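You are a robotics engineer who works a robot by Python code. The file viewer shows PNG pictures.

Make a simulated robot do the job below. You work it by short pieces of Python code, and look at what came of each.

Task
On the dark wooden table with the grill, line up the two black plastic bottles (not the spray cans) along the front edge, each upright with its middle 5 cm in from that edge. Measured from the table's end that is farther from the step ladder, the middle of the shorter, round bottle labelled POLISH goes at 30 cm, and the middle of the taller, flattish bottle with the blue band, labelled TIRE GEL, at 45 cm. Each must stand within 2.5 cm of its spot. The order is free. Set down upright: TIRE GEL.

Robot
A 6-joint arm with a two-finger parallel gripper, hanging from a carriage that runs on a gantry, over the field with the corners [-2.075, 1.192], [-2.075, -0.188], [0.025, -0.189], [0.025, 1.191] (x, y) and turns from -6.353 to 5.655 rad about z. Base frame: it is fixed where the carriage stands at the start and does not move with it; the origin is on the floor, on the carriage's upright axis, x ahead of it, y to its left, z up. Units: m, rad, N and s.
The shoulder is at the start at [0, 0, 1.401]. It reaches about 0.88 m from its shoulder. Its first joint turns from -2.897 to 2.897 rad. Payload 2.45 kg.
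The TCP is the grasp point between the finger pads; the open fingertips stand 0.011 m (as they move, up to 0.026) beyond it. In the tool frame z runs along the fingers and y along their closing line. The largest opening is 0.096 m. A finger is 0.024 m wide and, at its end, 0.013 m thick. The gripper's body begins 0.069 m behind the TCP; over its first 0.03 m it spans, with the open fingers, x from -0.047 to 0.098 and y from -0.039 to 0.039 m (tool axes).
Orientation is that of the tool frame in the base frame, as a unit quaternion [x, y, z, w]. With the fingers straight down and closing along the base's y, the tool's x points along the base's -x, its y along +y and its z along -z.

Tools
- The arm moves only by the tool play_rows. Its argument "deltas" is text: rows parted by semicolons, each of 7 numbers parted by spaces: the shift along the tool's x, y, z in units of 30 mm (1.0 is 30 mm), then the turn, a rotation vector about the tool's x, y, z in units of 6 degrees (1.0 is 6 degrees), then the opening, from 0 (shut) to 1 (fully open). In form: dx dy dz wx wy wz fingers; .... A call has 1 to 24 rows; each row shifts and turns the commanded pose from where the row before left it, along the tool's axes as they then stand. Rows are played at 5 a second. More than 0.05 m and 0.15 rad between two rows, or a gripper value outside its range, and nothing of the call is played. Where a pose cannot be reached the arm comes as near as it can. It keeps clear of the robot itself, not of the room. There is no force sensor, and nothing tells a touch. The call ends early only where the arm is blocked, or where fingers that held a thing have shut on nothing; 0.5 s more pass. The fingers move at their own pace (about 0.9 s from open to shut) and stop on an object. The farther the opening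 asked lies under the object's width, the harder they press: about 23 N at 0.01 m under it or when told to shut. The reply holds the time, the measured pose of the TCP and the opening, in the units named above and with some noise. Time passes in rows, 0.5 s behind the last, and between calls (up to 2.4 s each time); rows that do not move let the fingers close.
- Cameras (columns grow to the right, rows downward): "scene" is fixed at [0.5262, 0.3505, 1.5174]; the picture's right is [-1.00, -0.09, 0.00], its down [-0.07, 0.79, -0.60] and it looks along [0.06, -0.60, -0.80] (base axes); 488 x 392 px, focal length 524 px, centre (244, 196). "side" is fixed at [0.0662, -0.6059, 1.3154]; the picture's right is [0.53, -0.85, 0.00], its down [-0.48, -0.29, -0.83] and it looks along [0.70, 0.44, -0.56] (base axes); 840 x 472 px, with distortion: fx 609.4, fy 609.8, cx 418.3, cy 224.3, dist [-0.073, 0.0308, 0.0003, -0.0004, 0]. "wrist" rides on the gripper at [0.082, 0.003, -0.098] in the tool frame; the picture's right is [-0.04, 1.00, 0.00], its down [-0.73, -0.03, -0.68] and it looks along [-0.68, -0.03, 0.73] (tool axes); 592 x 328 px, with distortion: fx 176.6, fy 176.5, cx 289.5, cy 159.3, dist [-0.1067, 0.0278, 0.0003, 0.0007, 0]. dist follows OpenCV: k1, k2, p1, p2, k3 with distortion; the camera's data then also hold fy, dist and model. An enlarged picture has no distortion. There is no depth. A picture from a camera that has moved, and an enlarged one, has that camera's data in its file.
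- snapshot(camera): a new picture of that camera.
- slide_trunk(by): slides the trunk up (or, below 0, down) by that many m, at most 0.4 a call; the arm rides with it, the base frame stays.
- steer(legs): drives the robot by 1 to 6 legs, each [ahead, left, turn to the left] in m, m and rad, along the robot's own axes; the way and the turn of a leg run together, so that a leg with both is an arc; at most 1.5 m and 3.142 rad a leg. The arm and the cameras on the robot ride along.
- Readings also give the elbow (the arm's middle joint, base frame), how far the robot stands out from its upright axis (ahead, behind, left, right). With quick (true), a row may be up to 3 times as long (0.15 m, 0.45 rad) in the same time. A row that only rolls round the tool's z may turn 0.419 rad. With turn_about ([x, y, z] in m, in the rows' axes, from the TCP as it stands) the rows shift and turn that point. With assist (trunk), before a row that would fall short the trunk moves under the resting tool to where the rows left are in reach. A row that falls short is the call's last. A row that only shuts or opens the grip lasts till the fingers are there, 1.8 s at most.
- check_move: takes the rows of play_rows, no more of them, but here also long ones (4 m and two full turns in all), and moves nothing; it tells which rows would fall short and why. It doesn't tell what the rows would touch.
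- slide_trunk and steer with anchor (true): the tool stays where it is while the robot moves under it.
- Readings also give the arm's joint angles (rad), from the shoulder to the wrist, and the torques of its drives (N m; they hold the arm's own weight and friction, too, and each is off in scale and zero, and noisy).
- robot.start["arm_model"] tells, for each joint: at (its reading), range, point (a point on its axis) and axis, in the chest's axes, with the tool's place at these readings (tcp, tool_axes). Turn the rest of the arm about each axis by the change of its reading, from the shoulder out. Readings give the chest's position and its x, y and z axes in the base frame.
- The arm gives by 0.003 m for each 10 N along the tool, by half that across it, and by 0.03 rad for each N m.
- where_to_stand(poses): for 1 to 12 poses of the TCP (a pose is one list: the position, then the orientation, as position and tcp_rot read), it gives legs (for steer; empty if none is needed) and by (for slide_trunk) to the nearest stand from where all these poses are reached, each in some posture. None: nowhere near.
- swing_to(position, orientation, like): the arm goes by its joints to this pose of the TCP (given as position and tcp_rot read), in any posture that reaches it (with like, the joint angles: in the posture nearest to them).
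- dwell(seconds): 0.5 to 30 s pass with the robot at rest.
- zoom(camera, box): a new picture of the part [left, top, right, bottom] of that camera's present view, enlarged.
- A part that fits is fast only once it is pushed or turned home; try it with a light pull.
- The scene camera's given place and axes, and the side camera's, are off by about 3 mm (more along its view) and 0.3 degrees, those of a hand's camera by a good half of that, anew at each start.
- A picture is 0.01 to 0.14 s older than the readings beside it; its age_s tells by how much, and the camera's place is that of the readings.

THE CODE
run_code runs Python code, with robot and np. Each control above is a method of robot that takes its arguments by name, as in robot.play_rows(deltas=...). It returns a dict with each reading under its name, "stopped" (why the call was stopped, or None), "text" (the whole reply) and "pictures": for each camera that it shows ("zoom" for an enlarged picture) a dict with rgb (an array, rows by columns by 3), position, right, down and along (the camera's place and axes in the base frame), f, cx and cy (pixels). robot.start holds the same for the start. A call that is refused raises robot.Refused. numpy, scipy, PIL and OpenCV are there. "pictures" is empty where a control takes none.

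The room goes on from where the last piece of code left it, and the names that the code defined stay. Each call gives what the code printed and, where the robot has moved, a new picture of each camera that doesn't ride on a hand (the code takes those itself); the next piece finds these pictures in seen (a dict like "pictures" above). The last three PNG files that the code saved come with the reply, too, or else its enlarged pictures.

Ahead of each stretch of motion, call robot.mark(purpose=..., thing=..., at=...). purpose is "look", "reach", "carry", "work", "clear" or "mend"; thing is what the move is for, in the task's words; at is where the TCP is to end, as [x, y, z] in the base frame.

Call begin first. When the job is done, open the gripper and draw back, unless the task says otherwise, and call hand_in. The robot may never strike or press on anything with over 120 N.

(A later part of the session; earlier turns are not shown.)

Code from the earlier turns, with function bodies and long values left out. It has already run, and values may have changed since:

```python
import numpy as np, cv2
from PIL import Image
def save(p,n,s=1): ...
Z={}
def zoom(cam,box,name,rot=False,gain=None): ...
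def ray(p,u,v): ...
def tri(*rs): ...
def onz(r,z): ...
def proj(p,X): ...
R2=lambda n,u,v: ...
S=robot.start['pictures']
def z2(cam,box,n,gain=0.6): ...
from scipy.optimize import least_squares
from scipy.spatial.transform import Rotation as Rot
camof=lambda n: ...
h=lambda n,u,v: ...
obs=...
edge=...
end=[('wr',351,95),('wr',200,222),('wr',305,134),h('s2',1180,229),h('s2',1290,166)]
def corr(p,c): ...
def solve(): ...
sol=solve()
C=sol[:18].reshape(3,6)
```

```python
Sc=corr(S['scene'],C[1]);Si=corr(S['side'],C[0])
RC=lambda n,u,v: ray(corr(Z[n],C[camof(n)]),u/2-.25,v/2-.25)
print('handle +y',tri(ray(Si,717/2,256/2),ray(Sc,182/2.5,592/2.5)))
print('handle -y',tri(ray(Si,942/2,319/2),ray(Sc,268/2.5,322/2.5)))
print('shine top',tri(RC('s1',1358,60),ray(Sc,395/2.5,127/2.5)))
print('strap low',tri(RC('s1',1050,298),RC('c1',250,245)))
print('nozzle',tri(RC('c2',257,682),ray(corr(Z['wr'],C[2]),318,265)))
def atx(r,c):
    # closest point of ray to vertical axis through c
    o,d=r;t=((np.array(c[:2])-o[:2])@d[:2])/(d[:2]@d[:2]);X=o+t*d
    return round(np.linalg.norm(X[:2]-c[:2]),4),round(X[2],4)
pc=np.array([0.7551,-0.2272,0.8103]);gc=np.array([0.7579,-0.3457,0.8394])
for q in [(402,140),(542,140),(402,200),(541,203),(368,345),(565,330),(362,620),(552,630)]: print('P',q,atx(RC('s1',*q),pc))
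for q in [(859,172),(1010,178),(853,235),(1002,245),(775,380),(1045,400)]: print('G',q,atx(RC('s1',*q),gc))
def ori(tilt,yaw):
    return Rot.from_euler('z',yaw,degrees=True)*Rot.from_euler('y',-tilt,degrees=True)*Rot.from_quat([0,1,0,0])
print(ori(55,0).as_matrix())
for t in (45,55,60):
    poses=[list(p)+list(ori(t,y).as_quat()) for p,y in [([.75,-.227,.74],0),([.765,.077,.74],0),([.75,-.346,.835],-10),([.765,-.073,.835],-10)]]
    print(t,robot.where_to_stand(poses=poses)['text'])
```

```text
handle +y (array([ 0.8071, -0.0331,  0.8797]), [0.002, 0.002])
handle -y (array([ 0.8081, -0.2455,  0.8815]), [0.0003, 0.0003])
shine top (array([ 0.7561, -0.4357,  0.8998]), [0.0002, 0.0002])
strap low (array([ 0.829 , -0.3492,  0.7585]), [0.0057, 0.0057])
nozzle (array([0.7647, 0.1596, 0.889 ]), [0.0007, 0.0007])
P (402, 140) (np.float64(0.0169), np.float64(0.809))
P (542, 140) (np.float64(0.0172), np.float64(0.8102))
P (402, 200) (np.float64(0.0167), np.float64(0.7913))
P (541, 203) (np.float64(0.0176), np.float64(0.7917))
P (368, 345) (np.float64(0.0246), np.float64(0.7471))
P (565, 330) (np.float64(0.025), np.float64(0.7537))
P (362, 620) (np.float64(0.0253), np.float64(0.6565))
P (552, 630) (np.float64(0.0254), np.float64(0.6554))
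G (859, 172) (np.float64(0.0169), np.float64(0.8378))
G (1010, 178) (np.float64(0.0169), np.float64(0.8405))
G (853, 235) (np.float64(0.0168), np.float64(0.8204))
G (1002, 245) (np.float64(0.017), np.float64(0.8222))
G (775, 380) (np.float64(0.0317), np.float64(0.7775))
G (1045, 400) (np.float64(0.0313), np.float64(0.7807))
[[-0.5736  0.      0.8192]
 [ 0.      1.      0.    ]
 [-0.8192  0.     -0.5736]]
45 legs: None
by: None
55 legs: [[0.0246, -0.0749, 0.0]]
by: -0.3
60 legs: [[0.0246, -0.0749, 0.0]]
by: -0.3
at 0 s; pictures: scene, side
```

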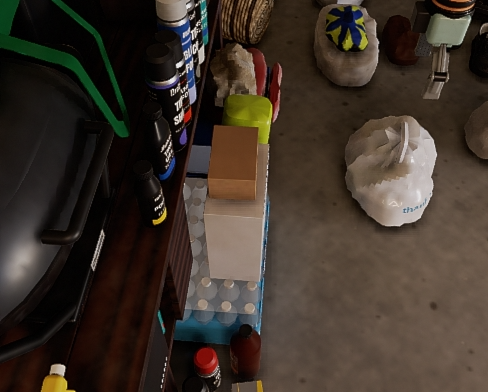

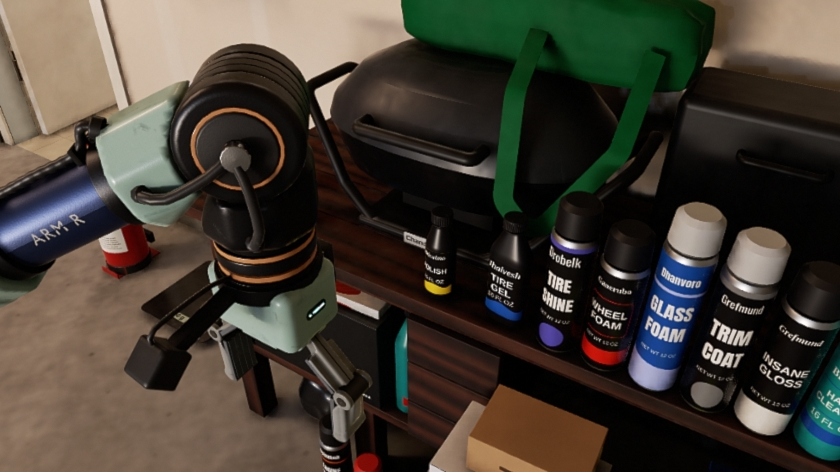

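```python
AM=robot.start['arm_model'];q0=np.array(AM['at']);rng=np.array(AM['range'])
def fk(q,chest):
    Rm=np.eye(3);t=np.zeros(3);pts=[]
    for i in range(7):
        a=np.array(AM['axis'][i]);p=np.array(AM['point'][i]);pts.append(Rm@p+t+chest)
        Ri=Rot.from_rotvec(a*(q[i]-q0[i])).as_matrix()
        t=t+Rm@(p-Ri@p);Rm=Rm@Ri
    return Rm@np.array(AM['tcp'])+t+chest,Rot.from_matrix(Rm@np.array(AM['tool_axes']).T),pts
idx=[0,1,3,4,5,6]
def ik(p,R,chest,qs):
    def f(x):
        q=np.zeros(7);q[idx]=x;P,Q,_=fk(q,chest)
        return np.r_[P-p,0.3*(Q*R.inv()).as_rotvec()]
    s=least_squares(f,np.clip(np.array(qs)[idx],rng[idx,0]+1e-4,rng[idx,1]-1e-4),bounds=(rng[idx,0],rng[idx,1]))
    q=np.zeros(7);q[idx]=s.x;return q,np.linalg.norm(s.fun)
for chest in ([.024,-.10,1.07],[.024,-.11,1.10],[.024,-.12,1.06]):
  for t in (55,60,65):
    print(chest,t);q=np.array([.2,1,0,.8,0,-.7,0])
    for p,y in [([.68,-.227,.77],3),([.75,-.227,.74],3),([.765,.077,.74],3),([.75,-.227,.805],3),([.765,.077,.805],3),([.75,-.346,.835],-8),([.765,-.073,.835],-8)]:
        qq,e=ik(np.array(p),ori(t,y),np.array(chest),q);print('  ',p,qq.round(2),round(e,4))
```

```text
[0.024, -0.1, 1.07] 55
   [0.68, -0.227, 0.77] [ 0.28  0.53  0.    1.54  0.3  -1.16 -0.32] 0.0
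   [0.75, -0.227, 0.74] [ 0.25  0.71  0.    1.12  0.31 -0.91 -0.37] 0.0
   [0.765, 0.077, 0.74] [-0.29  0.8   0.    0.95 -0.27 -0.82  0.32] 0.0
   [0.75, -0.227, 0.805] [ 0.25  0.76  0.    1.24  0.28 -1.08 -0.31] 0.0
   [0.765, 0.077, 0.805] [-0.29  0.83  0.    1.1  -0.23 -1.    0.27] 0.0
   [0.75, -0.346, 0.835] [ 0.38  0.88  0.    1.1   0.23 -1.05 -0.26] 0.0
   [0.765, -0.073, 0.835] [-0.09  0.8   0.    1.27 -0.21 -1.13  0.23] 0.0
[0.024, -0.1, 1.07] 60
   [0.68, -0.227, 0.77] [ 0.29  0.48  0.    1.56  0.34 -1.05 -0.35] 0.0
   [0.75, -0.227, 0.74] [ 0.25  0.67  0.    1.14  0.36 -0.82 -0.41] 0.0
   [0.765, 0.077, 0.74] [-0.3   0.75  0.    0.99 -0.32 -0.73  0.36] 0.0
   [0.75, -0.227, 0.805] [ 0.25  0.71  0.    1.28  0.32 -0.99 -0.33] 0.0
   [0.765, 0.077, 0.805] [-0.3   0.79  0.    1.14 -0.27 -0.91  0.29] 0.0
   [0.75, -0.346, 0.835] [ 0.39  0.83  0.    1.15  0.26 -0.96 -0.28] 0.0
   [0.765, -0.073, 0.835] [-0.1   0.75  0.    1.31 -0.24 -1.04  0.24] 0.0
[0.024, -0.1, 1.07] 65
   [0.68, -0.227, 0.77] [ 0.29  0.45  0.    1.57  0.39 -0.94 -0.39] 0.0
   [0.75, -0.227, 0.74] [ 0.26  0.63  0.    1.15  0.43 -0.71 -0.47] 0.0
   [0.765, 0.077, 0.74] [-0.3   0.71  0.    1.   -0.39 -0.63  0.42] 0.0
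   [0.75, -0.227, 0.805] [ 0.26  0.67  0.    1.3   0.36 -0.88 -0.37] 0.0
   [0.765, 0.077, 0.805] [-0.3   0.74  0.    1.16 -0.31 -0.81  0.33] 0.0
   [0.75, -0.346, 0.835] [ 0.39  0.78  0.    1.18  0.3  -0.87 -0.31] 0.0
   [0.765, -0.073, 0.835] [-0.1   0.71  0.    1.33 -0.27 -0.93  0.27] 0.0
[0.024, -0.11, 1.1] 55
   [0.68, -0.227, 0.77] [ 0.26  0.49  0.    1.5   0.29 -1.08 -0.32] 0.0
   [0.75, -0.227, 0.74] [ 0.23  0.69  0.    1.06  0.31 -0.83 -0.38] 0.0
   [0.765, 0.077, 0.74] [-0.31  0.81  0.    0.83 -0.32 -0.72  0.39] 0.0
   [0.75, -0.227, 0.805] [ 0.23  0.72  0.    1.21  0.27 -1.01 -0.31] 0.0
   [0.765, 0.077, 0.805] [-0.31  0.82  0.    1.02 -0.26 -0.91  0.31] 0.0
   [0.75, -0.346, 0.835] [ 0.37  0.84  0.    1.09  0.22 -0.99 -0.26] 0.0
   [0.765, -0.073, 0.835] [-0.11  0.77  0.    1.22 -0.23 -1.06  0.26] 0.0
[0.024, -0.11, 1.1] 60
   [0.68, -0.227, 0.77] [ 0.27  0.45  0.    1.52  0.34 -0.97 -0.36] 0.0
   [0.75, -0.227, 0.74] [ 0.23  0.65  0.    1.07  0.37 -0.73 -0.43] 0.0
   [0.765, 0.077, 0.74] [-0.31  0.77  0.    0.86 -0.39 -0.63  0.45] 0.0
   [0.75, -0.227, 0.805] [ 0.23  0.68  0.    1.24  0.31 -0.91 -0.34] 0.0
   [0.765, 0.077, 0.805] [-0.31  0.78  0.    1.05 -0.31 -0.82  0.34] 0.0
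   [0.75, -0.346, 0.835] [ 0.37  0.79  0.    1.13  0.26 -0.9  -0.28] 0.0
   [0.765, -0.073, 0.835] [-0.12  0.72  0.    1.26 -0.27 -0.96  0.29] 0.0
[0.024, -0.11, 1.1] 65
   [0.68, -0.227, 0.77] [ 0.27  0.41  0.    1.52  0.39 -0.86 -0.41] 0.0
   [0.75, -0.227, 0.74] [ 0.24  0.62  0.    1.08  0.46 -0.63 -0.51] 0.0
   [0.765, 0.077, 0.74] [-0.32  0.73  0.    0.87 -0.48 -0.53  0.54] 0.0
   [0.75, -0.227, 0.805] [ 0.24  0.64  0.    1.25  0.37 -0.81 -0.39] 0.0
   [0.765, 0.077, 0.805] [-0.32  0.74  0.    1.07 -0.36 -0.72  0.39] 0.0
   [0.75, -0.346, 0.835] [ 0.38  0.75  0.    1.15  0.3  -0.8  -0.31] 0.0
   [0.765, -0.073, 0.835] [-0.12  0.68  0.    1.28 -0.31 -0.86  0.32] 0.0
[0.024, -0.12, 1.06] 55
   [0.68, -0.227, 0.77] [ 0.24  0.53  0.    1.58  0.26 -1.18 -0.27] 0.0
   [0.75, -0.227, 0.74] [ 0.21  0.7   0.    1.17  0.27 -0.94 -0.31] 0.0
   [0.765, 0.077, 0.74] [-0.32  0.83  0.    0.93 -0.3  -0.84  0.36] 0.0
   [0.75, -0.227, 0.805] [ 0.21  0.76  0.    1.28  0.24 -1.11 -0.26] 0.0
   [0.765, 0.077, 0.805] [-0.32  0.87  0.    1.07 -0.26 -1.01  0.3 ] 0.0
   [0.75, -0.346, 0.835] [ 0.35  0.87  0.    1.17  0.2  -1.09 -0.21] 0.0
   [0.765, -0.073, 0.835] [-0.13  0.82  0.    1.27 -0.24 -1.15  0.25] 0.0
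[0.024, -0.12, 1.06] 60
   [0.68, -0.227, 0.77] [ 0.25  0.48  0.    1.6   0.29 -1.08 -0.3 ] 0.0
   [0.75, -0.227, 0.74] [ 0.22  0.66  0.    1.2   0.31 -0.84 -0.35] 0.0
   [0.765, 0.077, 0.74] [-0.33  0.78  0.    0.97 -0.35 -0.75  0.41] 0.0
   [0.75, -0.227, 0.805] [ 0.22  0.71  0.    1.32  0.27 -1.01 -0.28] 0.0
   [0.765, 0.077, 0.805] [-0.33  0.82  0.    1.11 -0.3  -0.92  0.33] 0.0
   [0.75, -0.346, 0.835] [ 0.36  0.82  0.    1.21  0.22 -1.   -0.23] 0.0
   [0.765, -0.073, 0.835] [-0.13  0.77  0.    1.31 -0.27 -1.06  0.27] 0.0
[0.024, -0.12, 1.06] 65
   [0.68, -0.227, 0.77] [ 0.25  0.44  0.    1.61  0.34 -0.96 -0.33] 0.0
   [0.75, -0.227, 0.74] [ 0.22  0.62  0.    1.21  0.37 -0.74 -0.4 ] 0.0
   [0.765, 0.077, 0.74] [-0.33  0.74  0.    0.98 -0.43 -0.65  0.47] 0.0
   [0.75, -0.227, 0.805] [ 0.22  0.67  0.    1.34  0.31 -0.91 -0.31] 0.0
   [0.765, 0.077, 0.805] [-0.33  0.77  0.    1.14 -0.35 -0.82  0.36] 0.0
   [0.75, -0.346, 0.835] [ 0.36  0.77  0.    1.24  0.25 -0.9  -0.25] 0.0
   [0.765, -0.073, 0.835] [-0.14  0.72  0.    1.33 -0.31 -0.96  0.3 ] 0.0
at 0 s; pictures: none, as the robot has not moved
```

```python
robot.mark(purpose='reach',thing='POLISH bottle',at=[0.752,-0.227,0.732])
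r=robot.steer(legs=[[0.024,-0.10,0]]);print(r['text'])
r=robot.slide_trunk(by=-0.32);print(r['text'])
z2('side',[130,90,370,260],'s4')
w=robot.snapshot(camera='wrist')['pictures']['wrist'];Z['w4']=w;save(w,'w.png',2)
```

```text
time_s: 1.4
position: [0.3079, -0.459, 0.9519]
tcp_rot: [0.0, 1.0, 0.0, 0.0]
gripper_width: 0.0961
joint angles: [0.901, 0.379, 0.0, 1.604, 0.0, -1.983, -0.901]
joint torques: [-1.66, 13.69, 1.34, 6.59, -0.11, -0.07, -0.11]
elbow: [0.1244, -0.2286, 1.0821]
trunk travel left (down, up): [-0.355, 0.247]
robot x, y, heading: [0.0211, -0.098, -0.005]
stands out: [0.337, 0.097, 0.113, 0.429]
chest position: [0.023, -0.0995, 1.4003]
chest axes: [[1.0, 0.0, 0.0001], [0.0, 1.0, -0.0001], [-0.0001, 0.0001, 1.0]]
time_s: 5.8
position: [0.307, -0.4582, 0.6328]
tcp_rot: [0.0, 1.0, 0.0, 0.0]
gripper_width: 0.0961
joint angles: [0.901, 0.377, 0.0, 1.604, 0.0, -1.983, -0.901]
joint torques: [-1.72, 12.86, 1.44, 6.37, -0.06, 0.0, -0.12]
elbow: [0.1256, -0.2291, 0.7667]
trunk travel left (down, up): [-0.035, 0.567]
robot x, y, heading: [0.0212, -0.0983, -0.005]
stands out: [0.337, 0.097, 0.114, 0.428]
chest position: [0.0239, -0.1002, 1.0815]
chest axes: [[1.0, 0.0, 0.0], [0.0, 1.0, 0.0], [0.0, 0.0, 1.0]]
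at 6 s; pictures: scene, side, s4.png, w.png
```

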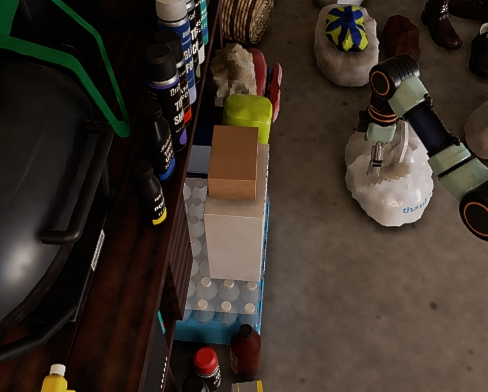

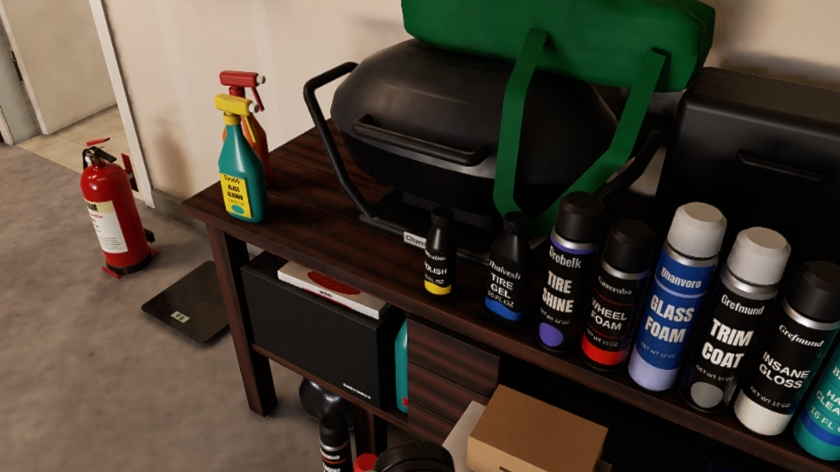

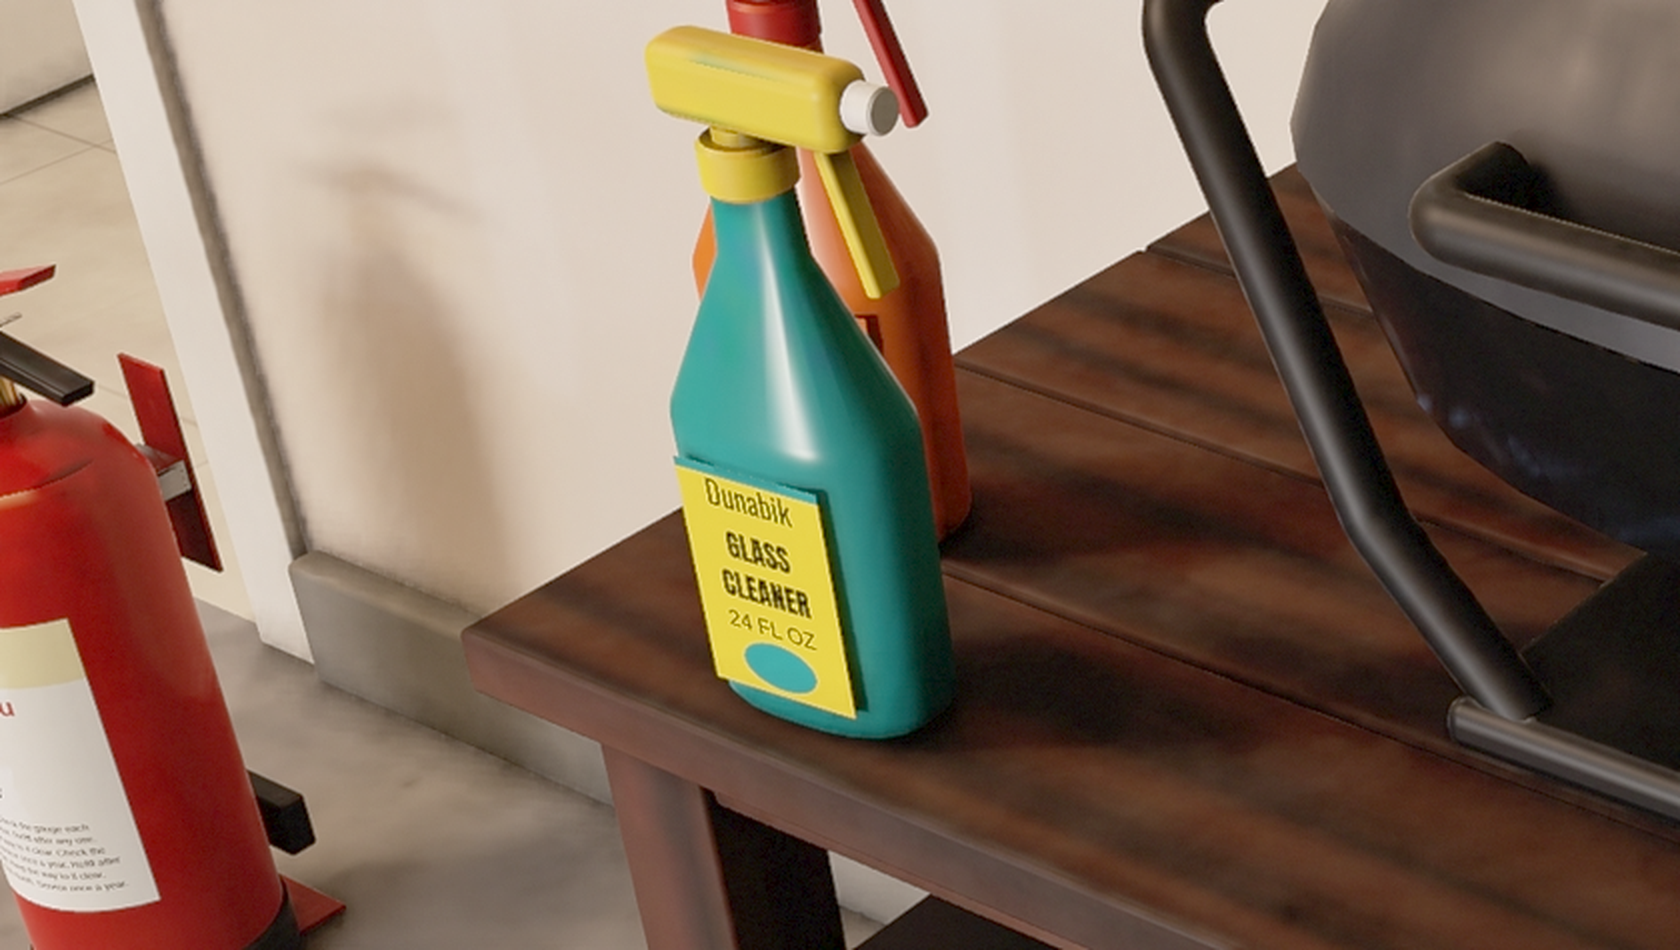

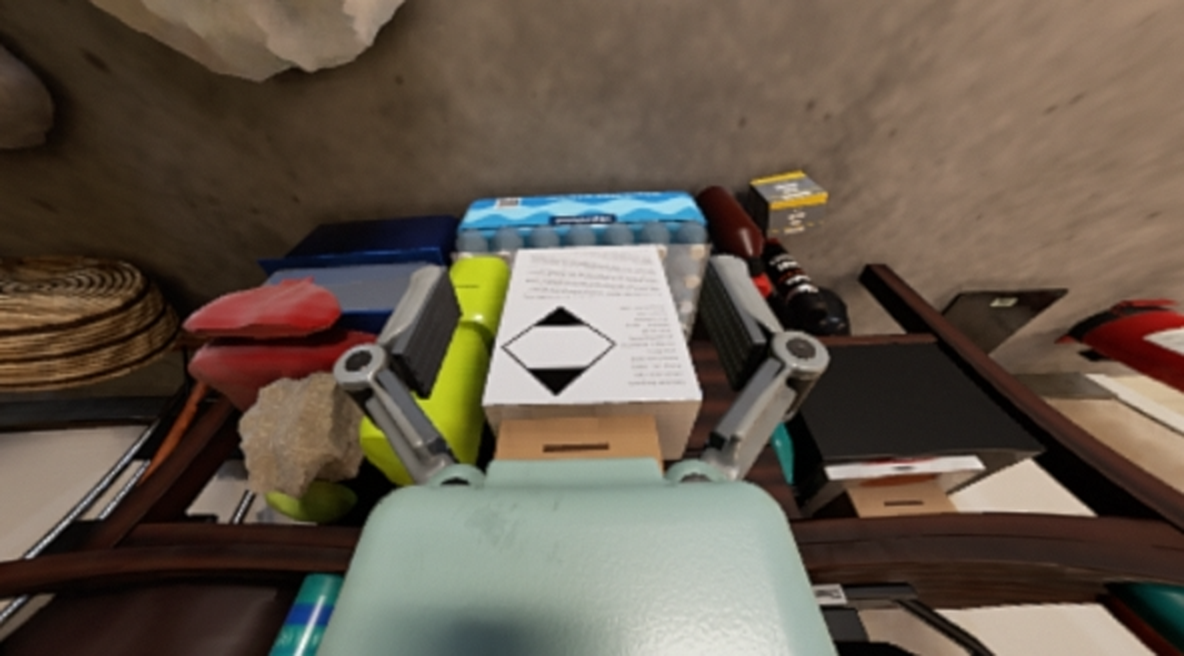

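```python
obs['corner']=[h('s4',461,631),('wr',351,95)]
obs['lab1']=[h('s4',855,717),('wr',238,112)]
obs['lab2']=[h('s4',676,465),('wr',317,155)]
edge+= [h('s4',461,631),h('s4',1200,940)]
end+=[h('s4',461,631),h('s4',680,507),h('s4',960,350)]
sol=solve();C=sol[:18].reshape(3,6)
from scipy.spatial.transform import Slerp
from scipy.interpolate import CubicSpline
def cur(r): return np.array(r['position']),Rot.from_quat(r['tcp_rot'])
def rows(start,seq):
    p,R=start;out=[]
    for P,Q,g in seq:
        d=R.inv().apply(P-p)/0.03;w=np.degrees((R.inv()*Q).as_rotvec())/6
        out.append(' '.join('%.4f'%v for v in [*d,*w,g]));p,R=P,Q
    return '; '.join(out)
def bez(cp,n,R0,R1,g0,g1,rend=1.0,gspan=(0,1)):
    cp=np.array(cp,float);from math import comb
    m=len(cp)-1;T=np.linspace(0,1,800)
    P=sum(comb(m,i)*np.outer(T**i*(1-T)**(m-i),cp[i]) for i in range(m+1))
    L=np.r_[0,np.cumsum(np.linalg.norm(np.diff(P,axis=0),axis=1))];L/=L[-1]
    sl=Slerp([0,1],Rot.concatenate([R0,R1]));seq=[]
    for k in range(1,n+1):
        s=(1-np.cos(np.pi*k/n))/2
        seq.append((np.array([np.interp(s,L,P[:,j]) for j in range(3)]),sl(min(1,s/rend)),g0+(g1-g0)*np.clip((s-gspan[0])/(gspan[1]-gspan[0]),0,1)))
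    return seq
RP=ori(60,2);aP=RP.apply([0,0,1])
gP=np.array([0.7551,-0.2272,0.730])-0.004*aP
preP=gP-0.085*aP
st=cur(r)
seq=bez([st[0],[0.42,-0.33,0.76],preP-0.1*aP,preP],18,st[1],RP,1,0.85)
chest=np.array(r['chest position']);q=np.array(r['joint angles'])
for P,Q,g in seq:
    q,e=ik(P,Q,chest,q);print(P.round(3),q.round(2),round(e,4))
txt=rows(st,seq);print(robot.check_move(deltas=txt)['text'])
```

```text
9.088652193796973 [[ 0.0016  0.0005  0.0004 -0.003  -0.0012 -0.0031]
 [-0.0005  0.0012 -0.0011  0.0024  0.0032 -0.0011]
 [-0.0003 -0.0005  0.0002 -0.0006  0.0001  0.0007]] [0.719  0.0036 0.6462 0.3768] [0.0037 0.0035 0.0039 0.0059 0.0033 0.0022 0.0027 0.0034 0.0022 0.0027]
[ 0.5  0.2  0.1 -0.7 -0.3 -0.7 -0.1  0.3 -0.3  0.5  0.7 -0.2 -0.2 -0.3
  0.1 -0.3  0.   0.3 -0.3  0.3 -0.4 -0.4  0.1 -0.1  0.1  0.2  0.4 -0.4
  0.5  0.5  0.  -0.2 -0.3  0.5 -0.1  0.2 -0.4  1.   0.  -0.1  0.3  0.5
 -0.5  0.3  0.4 -0.3  0.6  0.1  0.9 -0.6 -0.3  0.1 -0.5 -0.3 -0.2  0.
 -0.1 -0.3  0.2 -0.3 -0.3  0.  -0.4 -0.2 -0.6 -0.2 -0.   0.   0.   0.1
  0.1  0.   0.1 -0.1 -0.1 -0.  -0.2 -0.   0.4  0.1  0.6 -0.2  0.9 -0.8
  0.9 -0.8  1.1 -0.7 -1.   1.2 -0.1 -0.7 -0.5  0.6 -0.  -0.1  0.1 -0.2
  0.   0.1]
pcap [ 0.7552 -0.2275  0.8102]
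gcap [ 0.7579 -0.3459  0.8393]
lTL [ 0.8454 -0.0992  0.6734]
lBL [ 0.8453 -0.0985  0.6515]
b1 [ 0.6715 -0.3829  0.5959]
b2 [ 0.6781 -0.5519  0.5952]
b3 [ 0.5629 -0.3871  0.5968]
b4 [ 0.5693 -0.555   0.5956]
w1 [ 0.679  -0.3373  0.521 ]
w2 [ 0.5397 -0.3378  0.5223]
corner [0.7216 0.3778 0.6447]
lab1 [0.7419 0.1918 0.6593]
lab2 [0.7352 0.2514 0.747 ]
[ 0.309 -0.456  0.635] [ 0.9   0.37  0.    1.62  0.01 -1.99 -0.9 ] 0.0
[ 0.315 -0.449  0.641] [ 0.89  0.37  0.    1.65  0.03 -2.   -0.88] 0.0
[ 0.325 -0.439  0.652] [ 0.87  0.35  0.    1.7   0.06 -2.01 -0.85] 0.0018
[ 0.339 -0.424  0.666] [ 0.85  0.34  0.    1.76  0.1  -2.01 -0.8 ] 0.005
[ 0.357 -0.407  0.682] [ 0.81  0.33  0.    1.82  0.15 -2.01 -0.74] 0.0063
[ 0.379 -0.387  0.7  ] [ 0.77  0.33  0.    1.89  0.21 -2.01 -0.67] 0.0044
[ 0.404 -0.366  0.718] [ 0.72  0.33  0.    1.94  0.25 -2.   -0.59] 0.0
[ 0.433 -0.343  0.737] [ 0.66  0.34  0.    1.97  0.29 -1.95 -0.52] 0.0
[ 0.465 -0.321  0.754] [ 0.6   0.35  0.    1.99  0.31 -1.88 -0.45] 0.0
[ 0.498 -0.3    0.768] [ 0.53  0.36  0.    1.99  0.32 -1.79 -0.39] 0.0
[ 0.532 -0.28   0.78 ] [ 0.47  0.38  0.    1.96  0.31 -1.69 -0.35] 0.0
[ 0.565 -0.263  0.788] [ 0.41  0.39  0.    1.91  0.31 -1.57 -0.32] 0.0
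[ 0.597 -0.25   0.791] [ 0.36  0.41  0.    1.84  0.3  -1.44 -0.3 ] 0.0
[ 0.625 -0.24   0.791] [ 0.33  0.43  0.    1.77  0.3  -1.32 -0.3 ] 0.0
[ 0.648 -0.234  0.786] [ 0.31  0.45  0.    1.69  0.3  -1.2  -0.31] 0.0
[ 0.665 -0.231  0.781] [ 0.29  0.46  0.    1.62  0.31 -1.11 -0.32] 0.0
[ 0.675 -0.23   0.776] [ 0.29  0.47  0.    1.58  0.32 -1.05 -0.33] 0.0
[ 0.678 -0.23   0.774] [ 0.29  0.47  0.    1.56  0.32 -1.03 -0.34] 0.0
would fall short: row 4 (row 4: joint 5 at its end (1 is at the shoulder); short by 0.013 m and 0.017 rad; another posture of the arm reaches the last pose; with assist the robot looks for a place from which the rows are in reach)
at 6 s; pictures: scene, side
```

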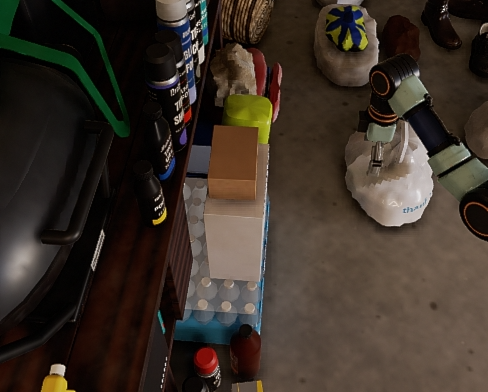

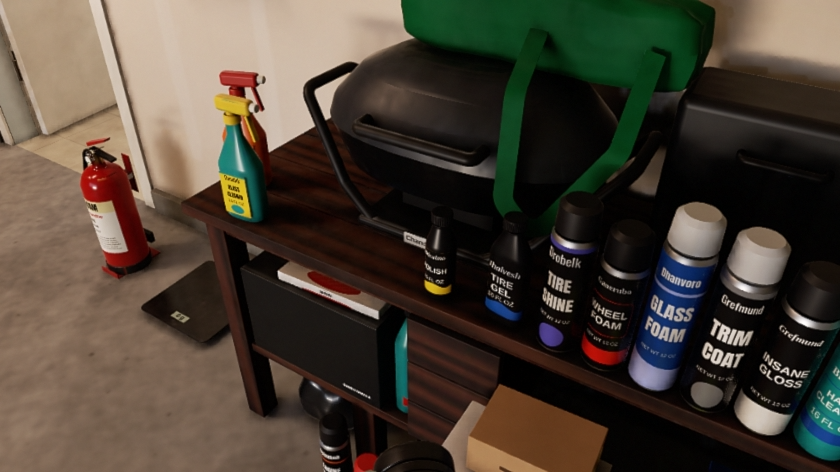

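```python
seq=bez([st[0],[0.45,-0.36,0.72],preP-0.1*aP,preP],18,st[1],RP,1,0.85,rend=0.7)
q=np.array(r['joint angles'])
for P,Q,g in seq:
    q,e=ik(P,Q,chest,q);print(P.round(3),q.round(2),round(e,4))
txt=rows(st,seq);c=robot.check_move(deltas=txt)['text'];print(c)
if 'would fall short: row' not in c:
    r=robot.play_rows(deltas=txt);print(r['text'],preP,RP.as_quat())
    w=robot.snapshot(camera='wrist')['pictures']['wrist'];Z['w5']=w
    a=(255*(np.array(w['rgb'])/255.)**.6).astype(np.uint8);a=cv2.resize(a,None,fx=2.5,fy=2.5,interpolation=cv2.INTER_CUBIC)
    wc=corr(w,C[2])
    for z in (0.647,0.70,0.75):
        for t in np.linspace(0,6.28,24):
            u=proj(wc,[.7552+.025*np.cos(t),-.2275+.025*np.sin(t),z])*2.5;cv2.circle(a,(int(u[0]),int(u[1])),1,(0,255,0),-1)
    for y in np.arange(-.6,.3,.02):
        u=proj(wc,[.719+.0036*y,y,.6462])*2.5;cv2.circle(a,(int(u[0]),int(u[1])),2,(0,255,255),-1)
    Image.fromarray(a).save('w.png')
```

```text
[ 0.31  -0.456  0.634] [ 0.9   0.37  0.    1.62  0.01 -1.98 -0.9 ] 0.0
[ 0.318 -0.451  0.639] [ 0.89  0.37  0.    1.65  0.04 -1.98 -0.88] 0.0
[ 0.33  -0.442  0.647] [ 0.88  0.36  0.    1.69  0.09 -1.98 -0.84] 0.0
[ 0.347 -0.43   0.658] [ 0.86  0.34  0.    1.74  0.15 -1.96 -0.8 ] 0.0
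[ 0.369 -0.414  0.671] [ 0.83  0.32  0.    1.79  0.21 -1.93 -0.75] 0.0
[ 0.393 -0.396  0.686] [ 0.8   0.31  0.    1.85  0.29 -1.88 -0.69] 0.0
[ 0.42  -0.376  0.703] [ 0.76  0.28  0.    1.9   0.35 -1.81 -0.63] 0.0
[ 0.449 -0.355  0.72 ] [ 0.72  0.26  0.    1.95  0.41 -1.71 -0.57] 0.0
[ 0.479 -0.333  0.737] [ 0.66  0.24  0.    1.97  0.45 -1.59 -0.53] 0.0
[ 0.51  -0.311  0.753] [ 0.6   0.23  0.    1.97  0.48 -1.45 -0.5 ] 0.0
[ 0.541 -0.29   0.767] [ 0.54  0.22  0.    1.95  0.49 -1.29 -0.48] 0.0
[ 0.571 -0.271  0.778] [ 0.46  0.26  0.    1.91  0.46 -1.21 -0.44] 0.0
[ 0.6   -0.255  0.785] [ 0.4   0.32  0.    1.85  0.4  -1.19 -0.38] 0.0
[ 0.627 -0.243  0.787] [ 0.35  0.37  0.    1.77  0.36 -1.15 -0.35] 0.0
[ 0.649 -0.235  0.785] [ 0.32  0.41  0.    1.69  0.34 -1.11 -0.34] 0.0
[ 0.665 -0.231  0.781] [ 0.3   0.45  0.    1.62  0.33 -1.07 -0.33] 0.0
[ 0.675 -0.23   0.776] [ 0.29  0.47  0.    1.58  0.32 -1.04 -0.33] 0.0
[ 0.678 -0.23   0.774] [ 0.29  0.47  0.    1.56  0.32 -1.03 -0.34] 0.0
every row is in reach
time_s: 9.8
position: [0.6787, -0.2309, 0.774]
tcp_rot: [-0.015, 0.867, 0.009, 0.499]
gripper_width: 0.0809
joint angles: [0.29, 0.476, 0.0, 1.552, 0.328, -1.031, -0.34]
joint torques: [-2.04, 16.19, 1.24, 7.97, 0.26, 1.31, -0.19]
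elbow: [0.2119, -0.1558, 0.7837]
joints allow a turn about the tool's z of: [3.316, -2.618]
trunk travel left (down, up): [-0.035, 0.567]
robot x, y, heading: [0.0212, -0.0983, -0.005]
stands out: [0.678, 0.094, 0.114, 0.194]
chest position: [0.0238, -0.1002, 1.0815]
chest axes: [[1.0, 0.0, -0.0001], [0.0, 1.0, 0.0], [0.0001, 0.0, 1.0]] [ 0.6781 -0.2299  0.7745] [-0.0151  0.8659  0.0087  0.4999]
at 10 s; pictures: scene, side, w.png
```

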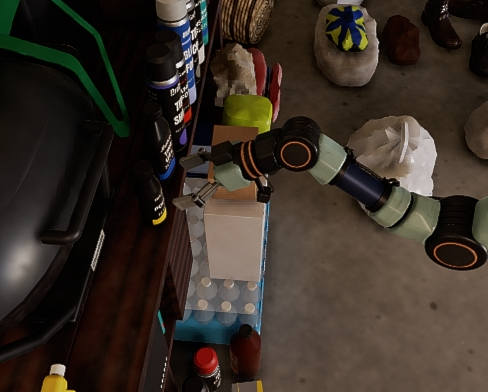

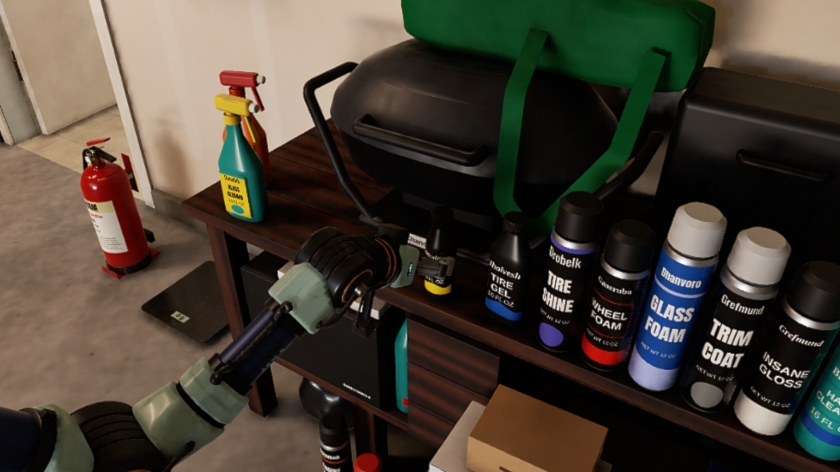

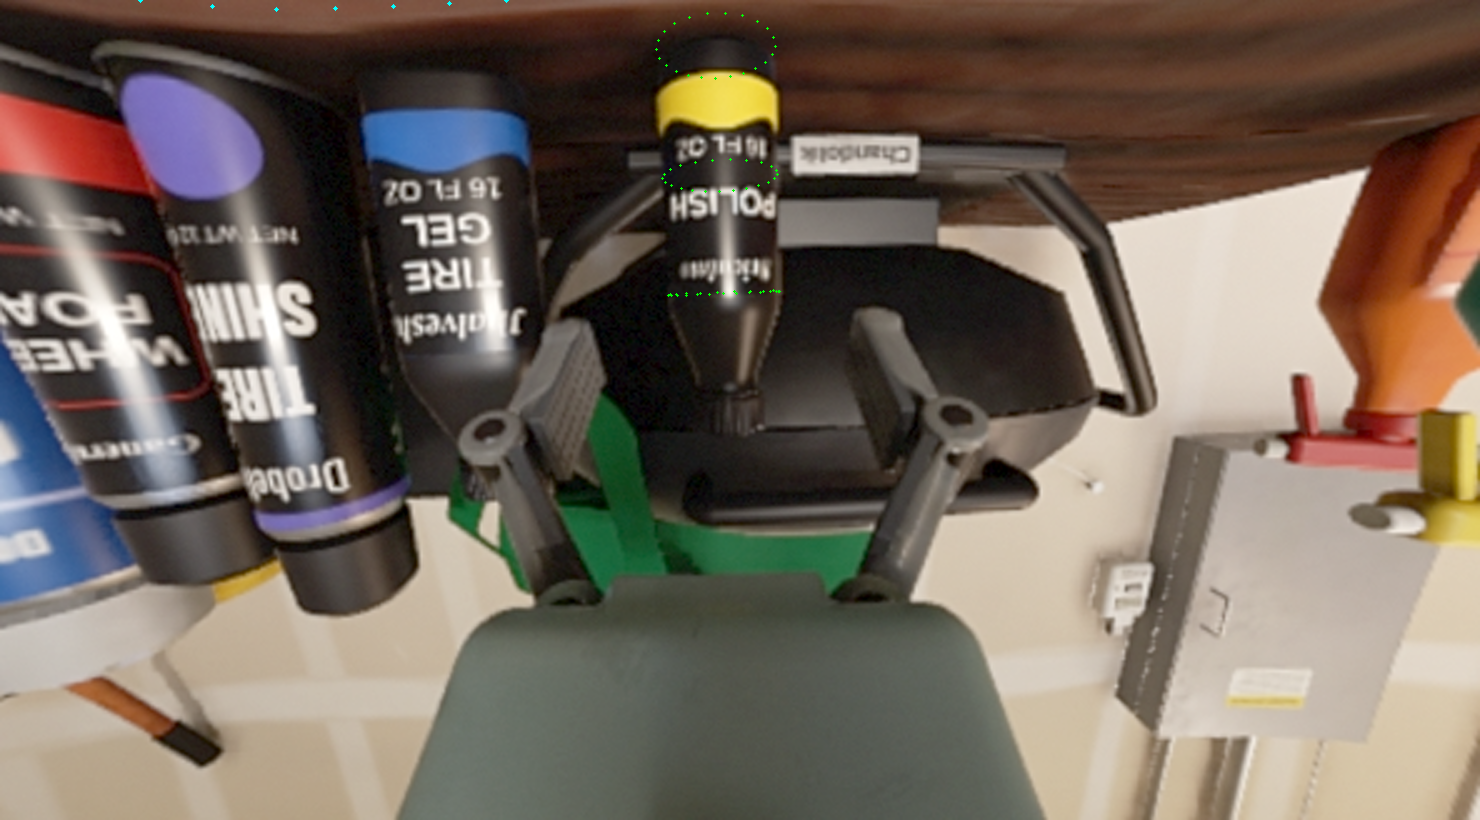

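```python
z2('wrist',[220,0,400,100],'w6',0.5)
z2('wrist',[150,125,330,225],'w7',0.5)
z2('wrist',[40,0,230,100],'w8',0.5)
```

```text
at 10 s; pictures: w6.png, w7.png, w8.png
```

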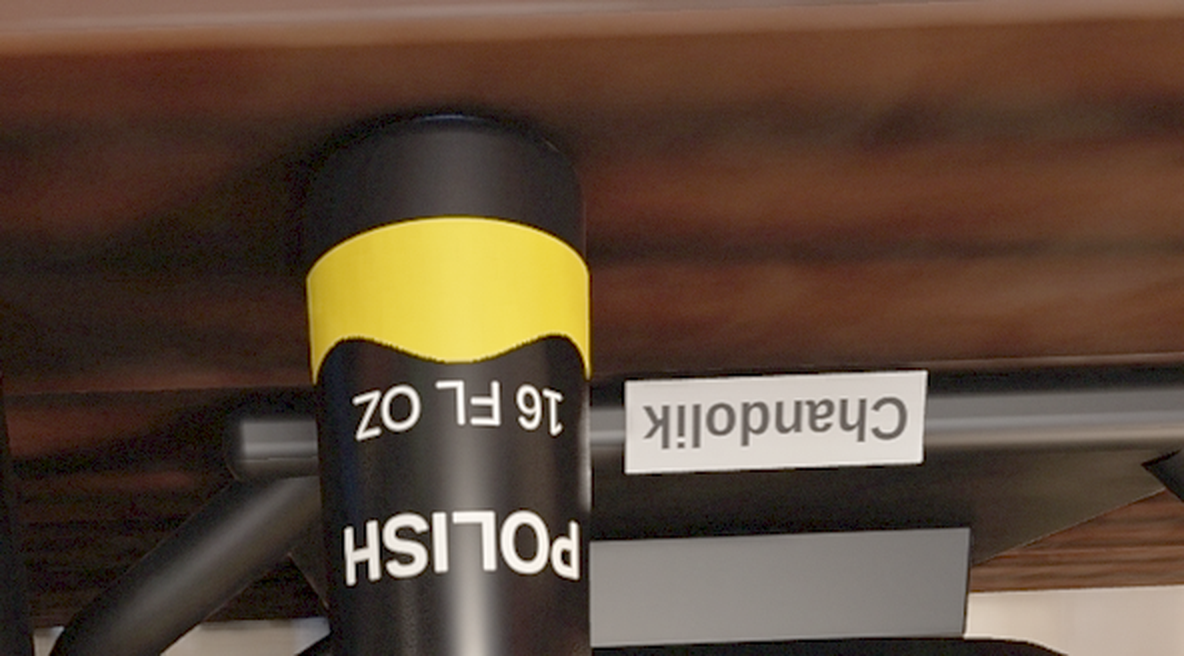

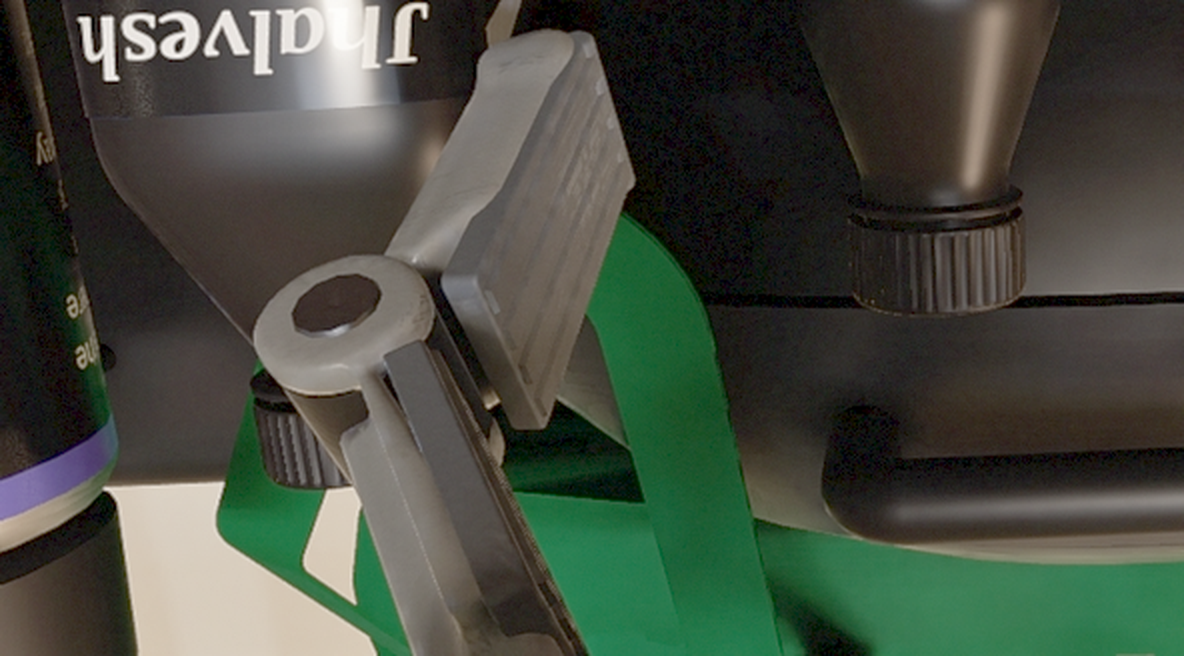

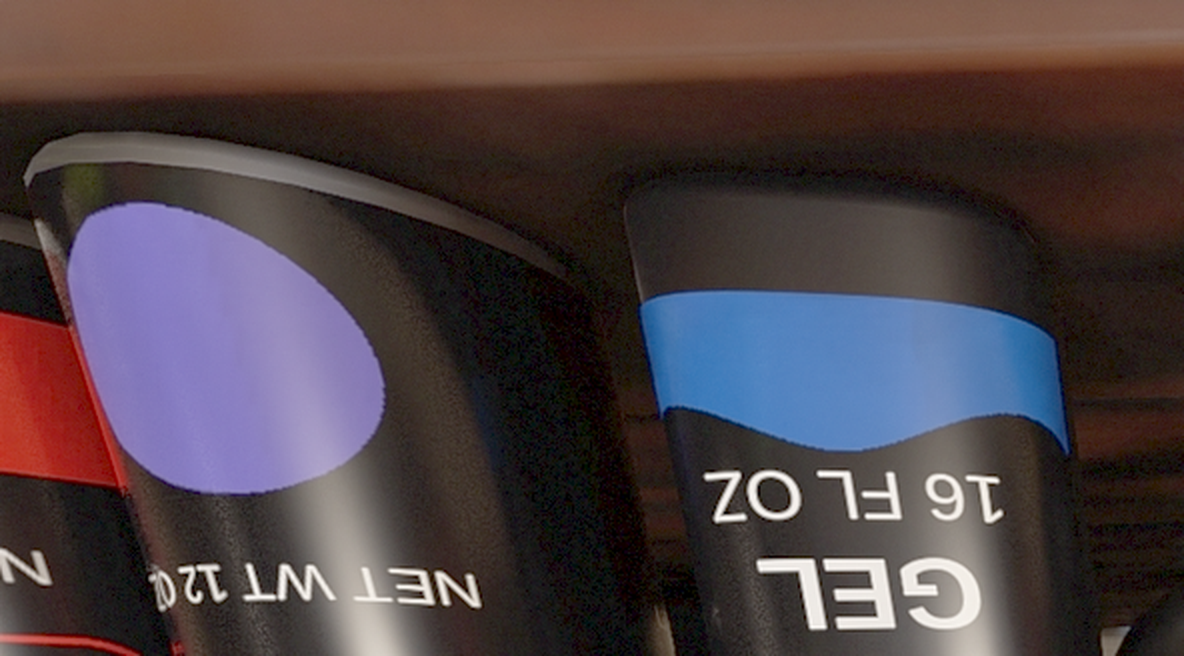

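```python
obs['lTL'].append(h('w6',923,462));obs['lBL'].append(h('w6',927,370))
obs['lTR']=[h('w6',626,473),h('c2',453,62),];obs['lBR']=[h('w6',625,381),h('c2',465,88)]
obs['H']=[h('w6',349,586),h('s1',498,497)]
obs['L']=[h('w8',760,559),h('s1',899,684)]
obs['gb']=[h('w6',970,528),h('s1',226,78)]
edge+=[h('w6',0,42),h('w6',1000,8),h('w8',0,86),h('w8',1184,47)]
# wrist offset rides with the camera
B0=np.c_[Z['wr']['right'],Z['wr']['down'],Z['wr']['along']]
_corr=corr
def corr(p,c):
    if abs(p['right'][1])>0.9:
        M=np.c_[p['right'],p['down'],p['along']]@B0.T;c=np.r_[M@c[:3],M@c[3:]]
    return _corr(p,c)
sol=solve();C=sol[:18].reshape(3,6)
pc=sol[22:25];gc=sol[25:28]
for q in [(852,295),(1025,290),(849,232),(1025,225),(1022,198)]:print(atx(RC('w7',*q),pc))
for q in [(264,465),(254,410),(250,385)]:print(atx(RC('w7',*q),gc))
```

```text
14.114450186624639 [[ 0.0021  0.0009  0.0021 -0.0041 -0.0011 -0.0028]
 [-0.0013  0.0017 -0.0001  0.0011  0.003  -0.0008]
 [-0.0012 -0.0007  0.0014 -0.0015 -0.0014  0.0005]] [0.7168 0.0023 0.6503 0.3712] [0.0024 0.003  0.0023 0.0049 0.0019 0.0019 0.0016 0.002  0.0018 0.0016]
[ 0.6  0.3  0.6 -0.9 -0.2 -0.6 -0.4  0.5 -0.   0.2  0.7 -0.2 -0.6 -0.4
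  0.7 -0.6 -0.5  0.2 -0.3  0.3 -0.3 -0.4  0.1 -0.2  0.2  0.3 -0.1 -0.3
  0.5  1.   0.5 -0.7 -0.9  0.3 -0.   1.1 -0.3  0.5 -0.5  0.3  0.2  0.8
  0.1 -0.1  0.3  0.5 -0.4  0.4  0.4 -0.2  0.6  0.2  1.  -0.4 -0.3  0.3
 -0.5 -0.4 -0.1  0.3 -0.1 -0.2  0.2 -0.2 -0.3  0.  -0.4 -0.3 -0.5 -0.2
 -0.   0.1  0.   0.3  0.1  0.   0.2 -0.1 -0.1 -0.  -0.2 -0.   0.4  0.1
  0.6 -0.2  0.4 -0.3 -0.2 -0.8  0.1 -0.1 -0.1 -0.3 -0.1 -0.  -0.1 -0.1
 -0.1 -0.1 -0.  -0.3  0.1  0.   0.1  0.   0.6 -1.1  1.4 -0.2  0.8 -0.9
 -1.7  0.6 -0.5 -1.   0.6  0.   0.9  0.2 -0.5  0.7 -0.1 -0.2  0.1 -0.2
  0.   0.1]
pcap [ 0.7547 -0.2279  0.812 ]
gcap [ 0.7574 -0.3462  0.8413]
lTL [ 0.8449 -0.0994  0.6748]
lBL [ 0.8451 -0.0991  0.6525]
b1 [ 0.671  -0.3835  0.5982]
b2 [ 0.6776 -0.5523  0.5977]
b3 [ 0.5625 -0.3876  0.5991]
b4 [ 0.5689 -0.5556  0.5978]
w1 [ 0.6785 -0.338   0.5232]
w2 [ 0.5393 -0.3385  0.5247]
corner [0.7193 0.374  0.6477]
lab1 [0.7398 0.1891 0.6622]
lab2 [0.7333 0.2489 0.7493]
lTR [ 0.8451 -0.1797  0.6748]
lBR [ 0.8446 -0.1802  0.6525]
H [ 0.7382 -0.2477  0.7198]
L [ 0.7346 -0.3602  0.7124]
gb [ 0.9304 -0.0419  0.6742]
(np.float64(0.0172), np.float64(0.812))
(np.float64(0.0169), np.float64(0.8122))
(np.float64(0.0172), np.float64(0.7993))
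(np.float64(0.0171), np.float64(0.7991))
(np.float64(0.0166), np.float64(0.7937))
(np.float64(0.0179), np.float64(0.8403))
(np.float64(0.0179), np.float64(0.8288))
(np.float64(0.0178), np.float64(0.8237))
at 10 s; pictures: none, as the robot has not moved
```

```python
TP=np.array([0.7672,0.072]);TG=np.array([0.767,-0.078])
gP=np.array([pc[0],pc[1],0.732])-0.004*aP
robot.mark(purpose='reach',thing='POLISH bottle',at=gP.tolist())
seq=bez([preP,gP],6,RP,RP,.85,.85)+[(gP,RP,0.85),(gP,RP,0.38)]
r=robot.play_rows(deltas=rows((preP,RP),seq));print(r['text'],gP)
def wshot(n='w.png'):
    w=robot.snapshot(camera='wrist')['pictures']['wrist']
    a=(255*(np.array(w['rgb'])/255.)**.6).astype(np.uint8);Image.fromarray(cv2.resize(a,None,fx=2,fy=2,interpolation=cv2.INTER_CUBIC)).save(n);return w
w1=wshot()
z2('scene',[110,130,230,250],'c3',0.5)
```

```text
time_s: 12.1
position: [0.7518, -0.2289, 0.7325]
tcp_rot: [-0.016, 0.867, 0.009, 0.498]
gripper_width: 0.0486
joint angles: [0.248, 0.668, 0.0, 1.08, 0.361, -0.756, -0.414]
joint torques: [-1.68, 18.44, 1.57, 8.26, 0.15, 1.1, -0.03]
elbow: [0.2625, -0.1589, 0.8249]
joints allow a turn about the tool's z of: [3.316, -2.618]
trunk travel left (down, up): [-0.035, 0.567]
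robot x, y, heading: [0.0212, -0.0983, -0.005]
stands out: [0.757, 0.094, 0.114, 0.187]
chest position: [0.0239, -0.1002, 1.0815]
chest axes: [[1.0, 0.0, 0.0], [0.0, 1.0, 0.0001], [0.0, -0.0001, 1.0]] [ 0.7513 -0.228   0.734 ]
at 12 s; pictures: scene, side, w.png, c3.png
```

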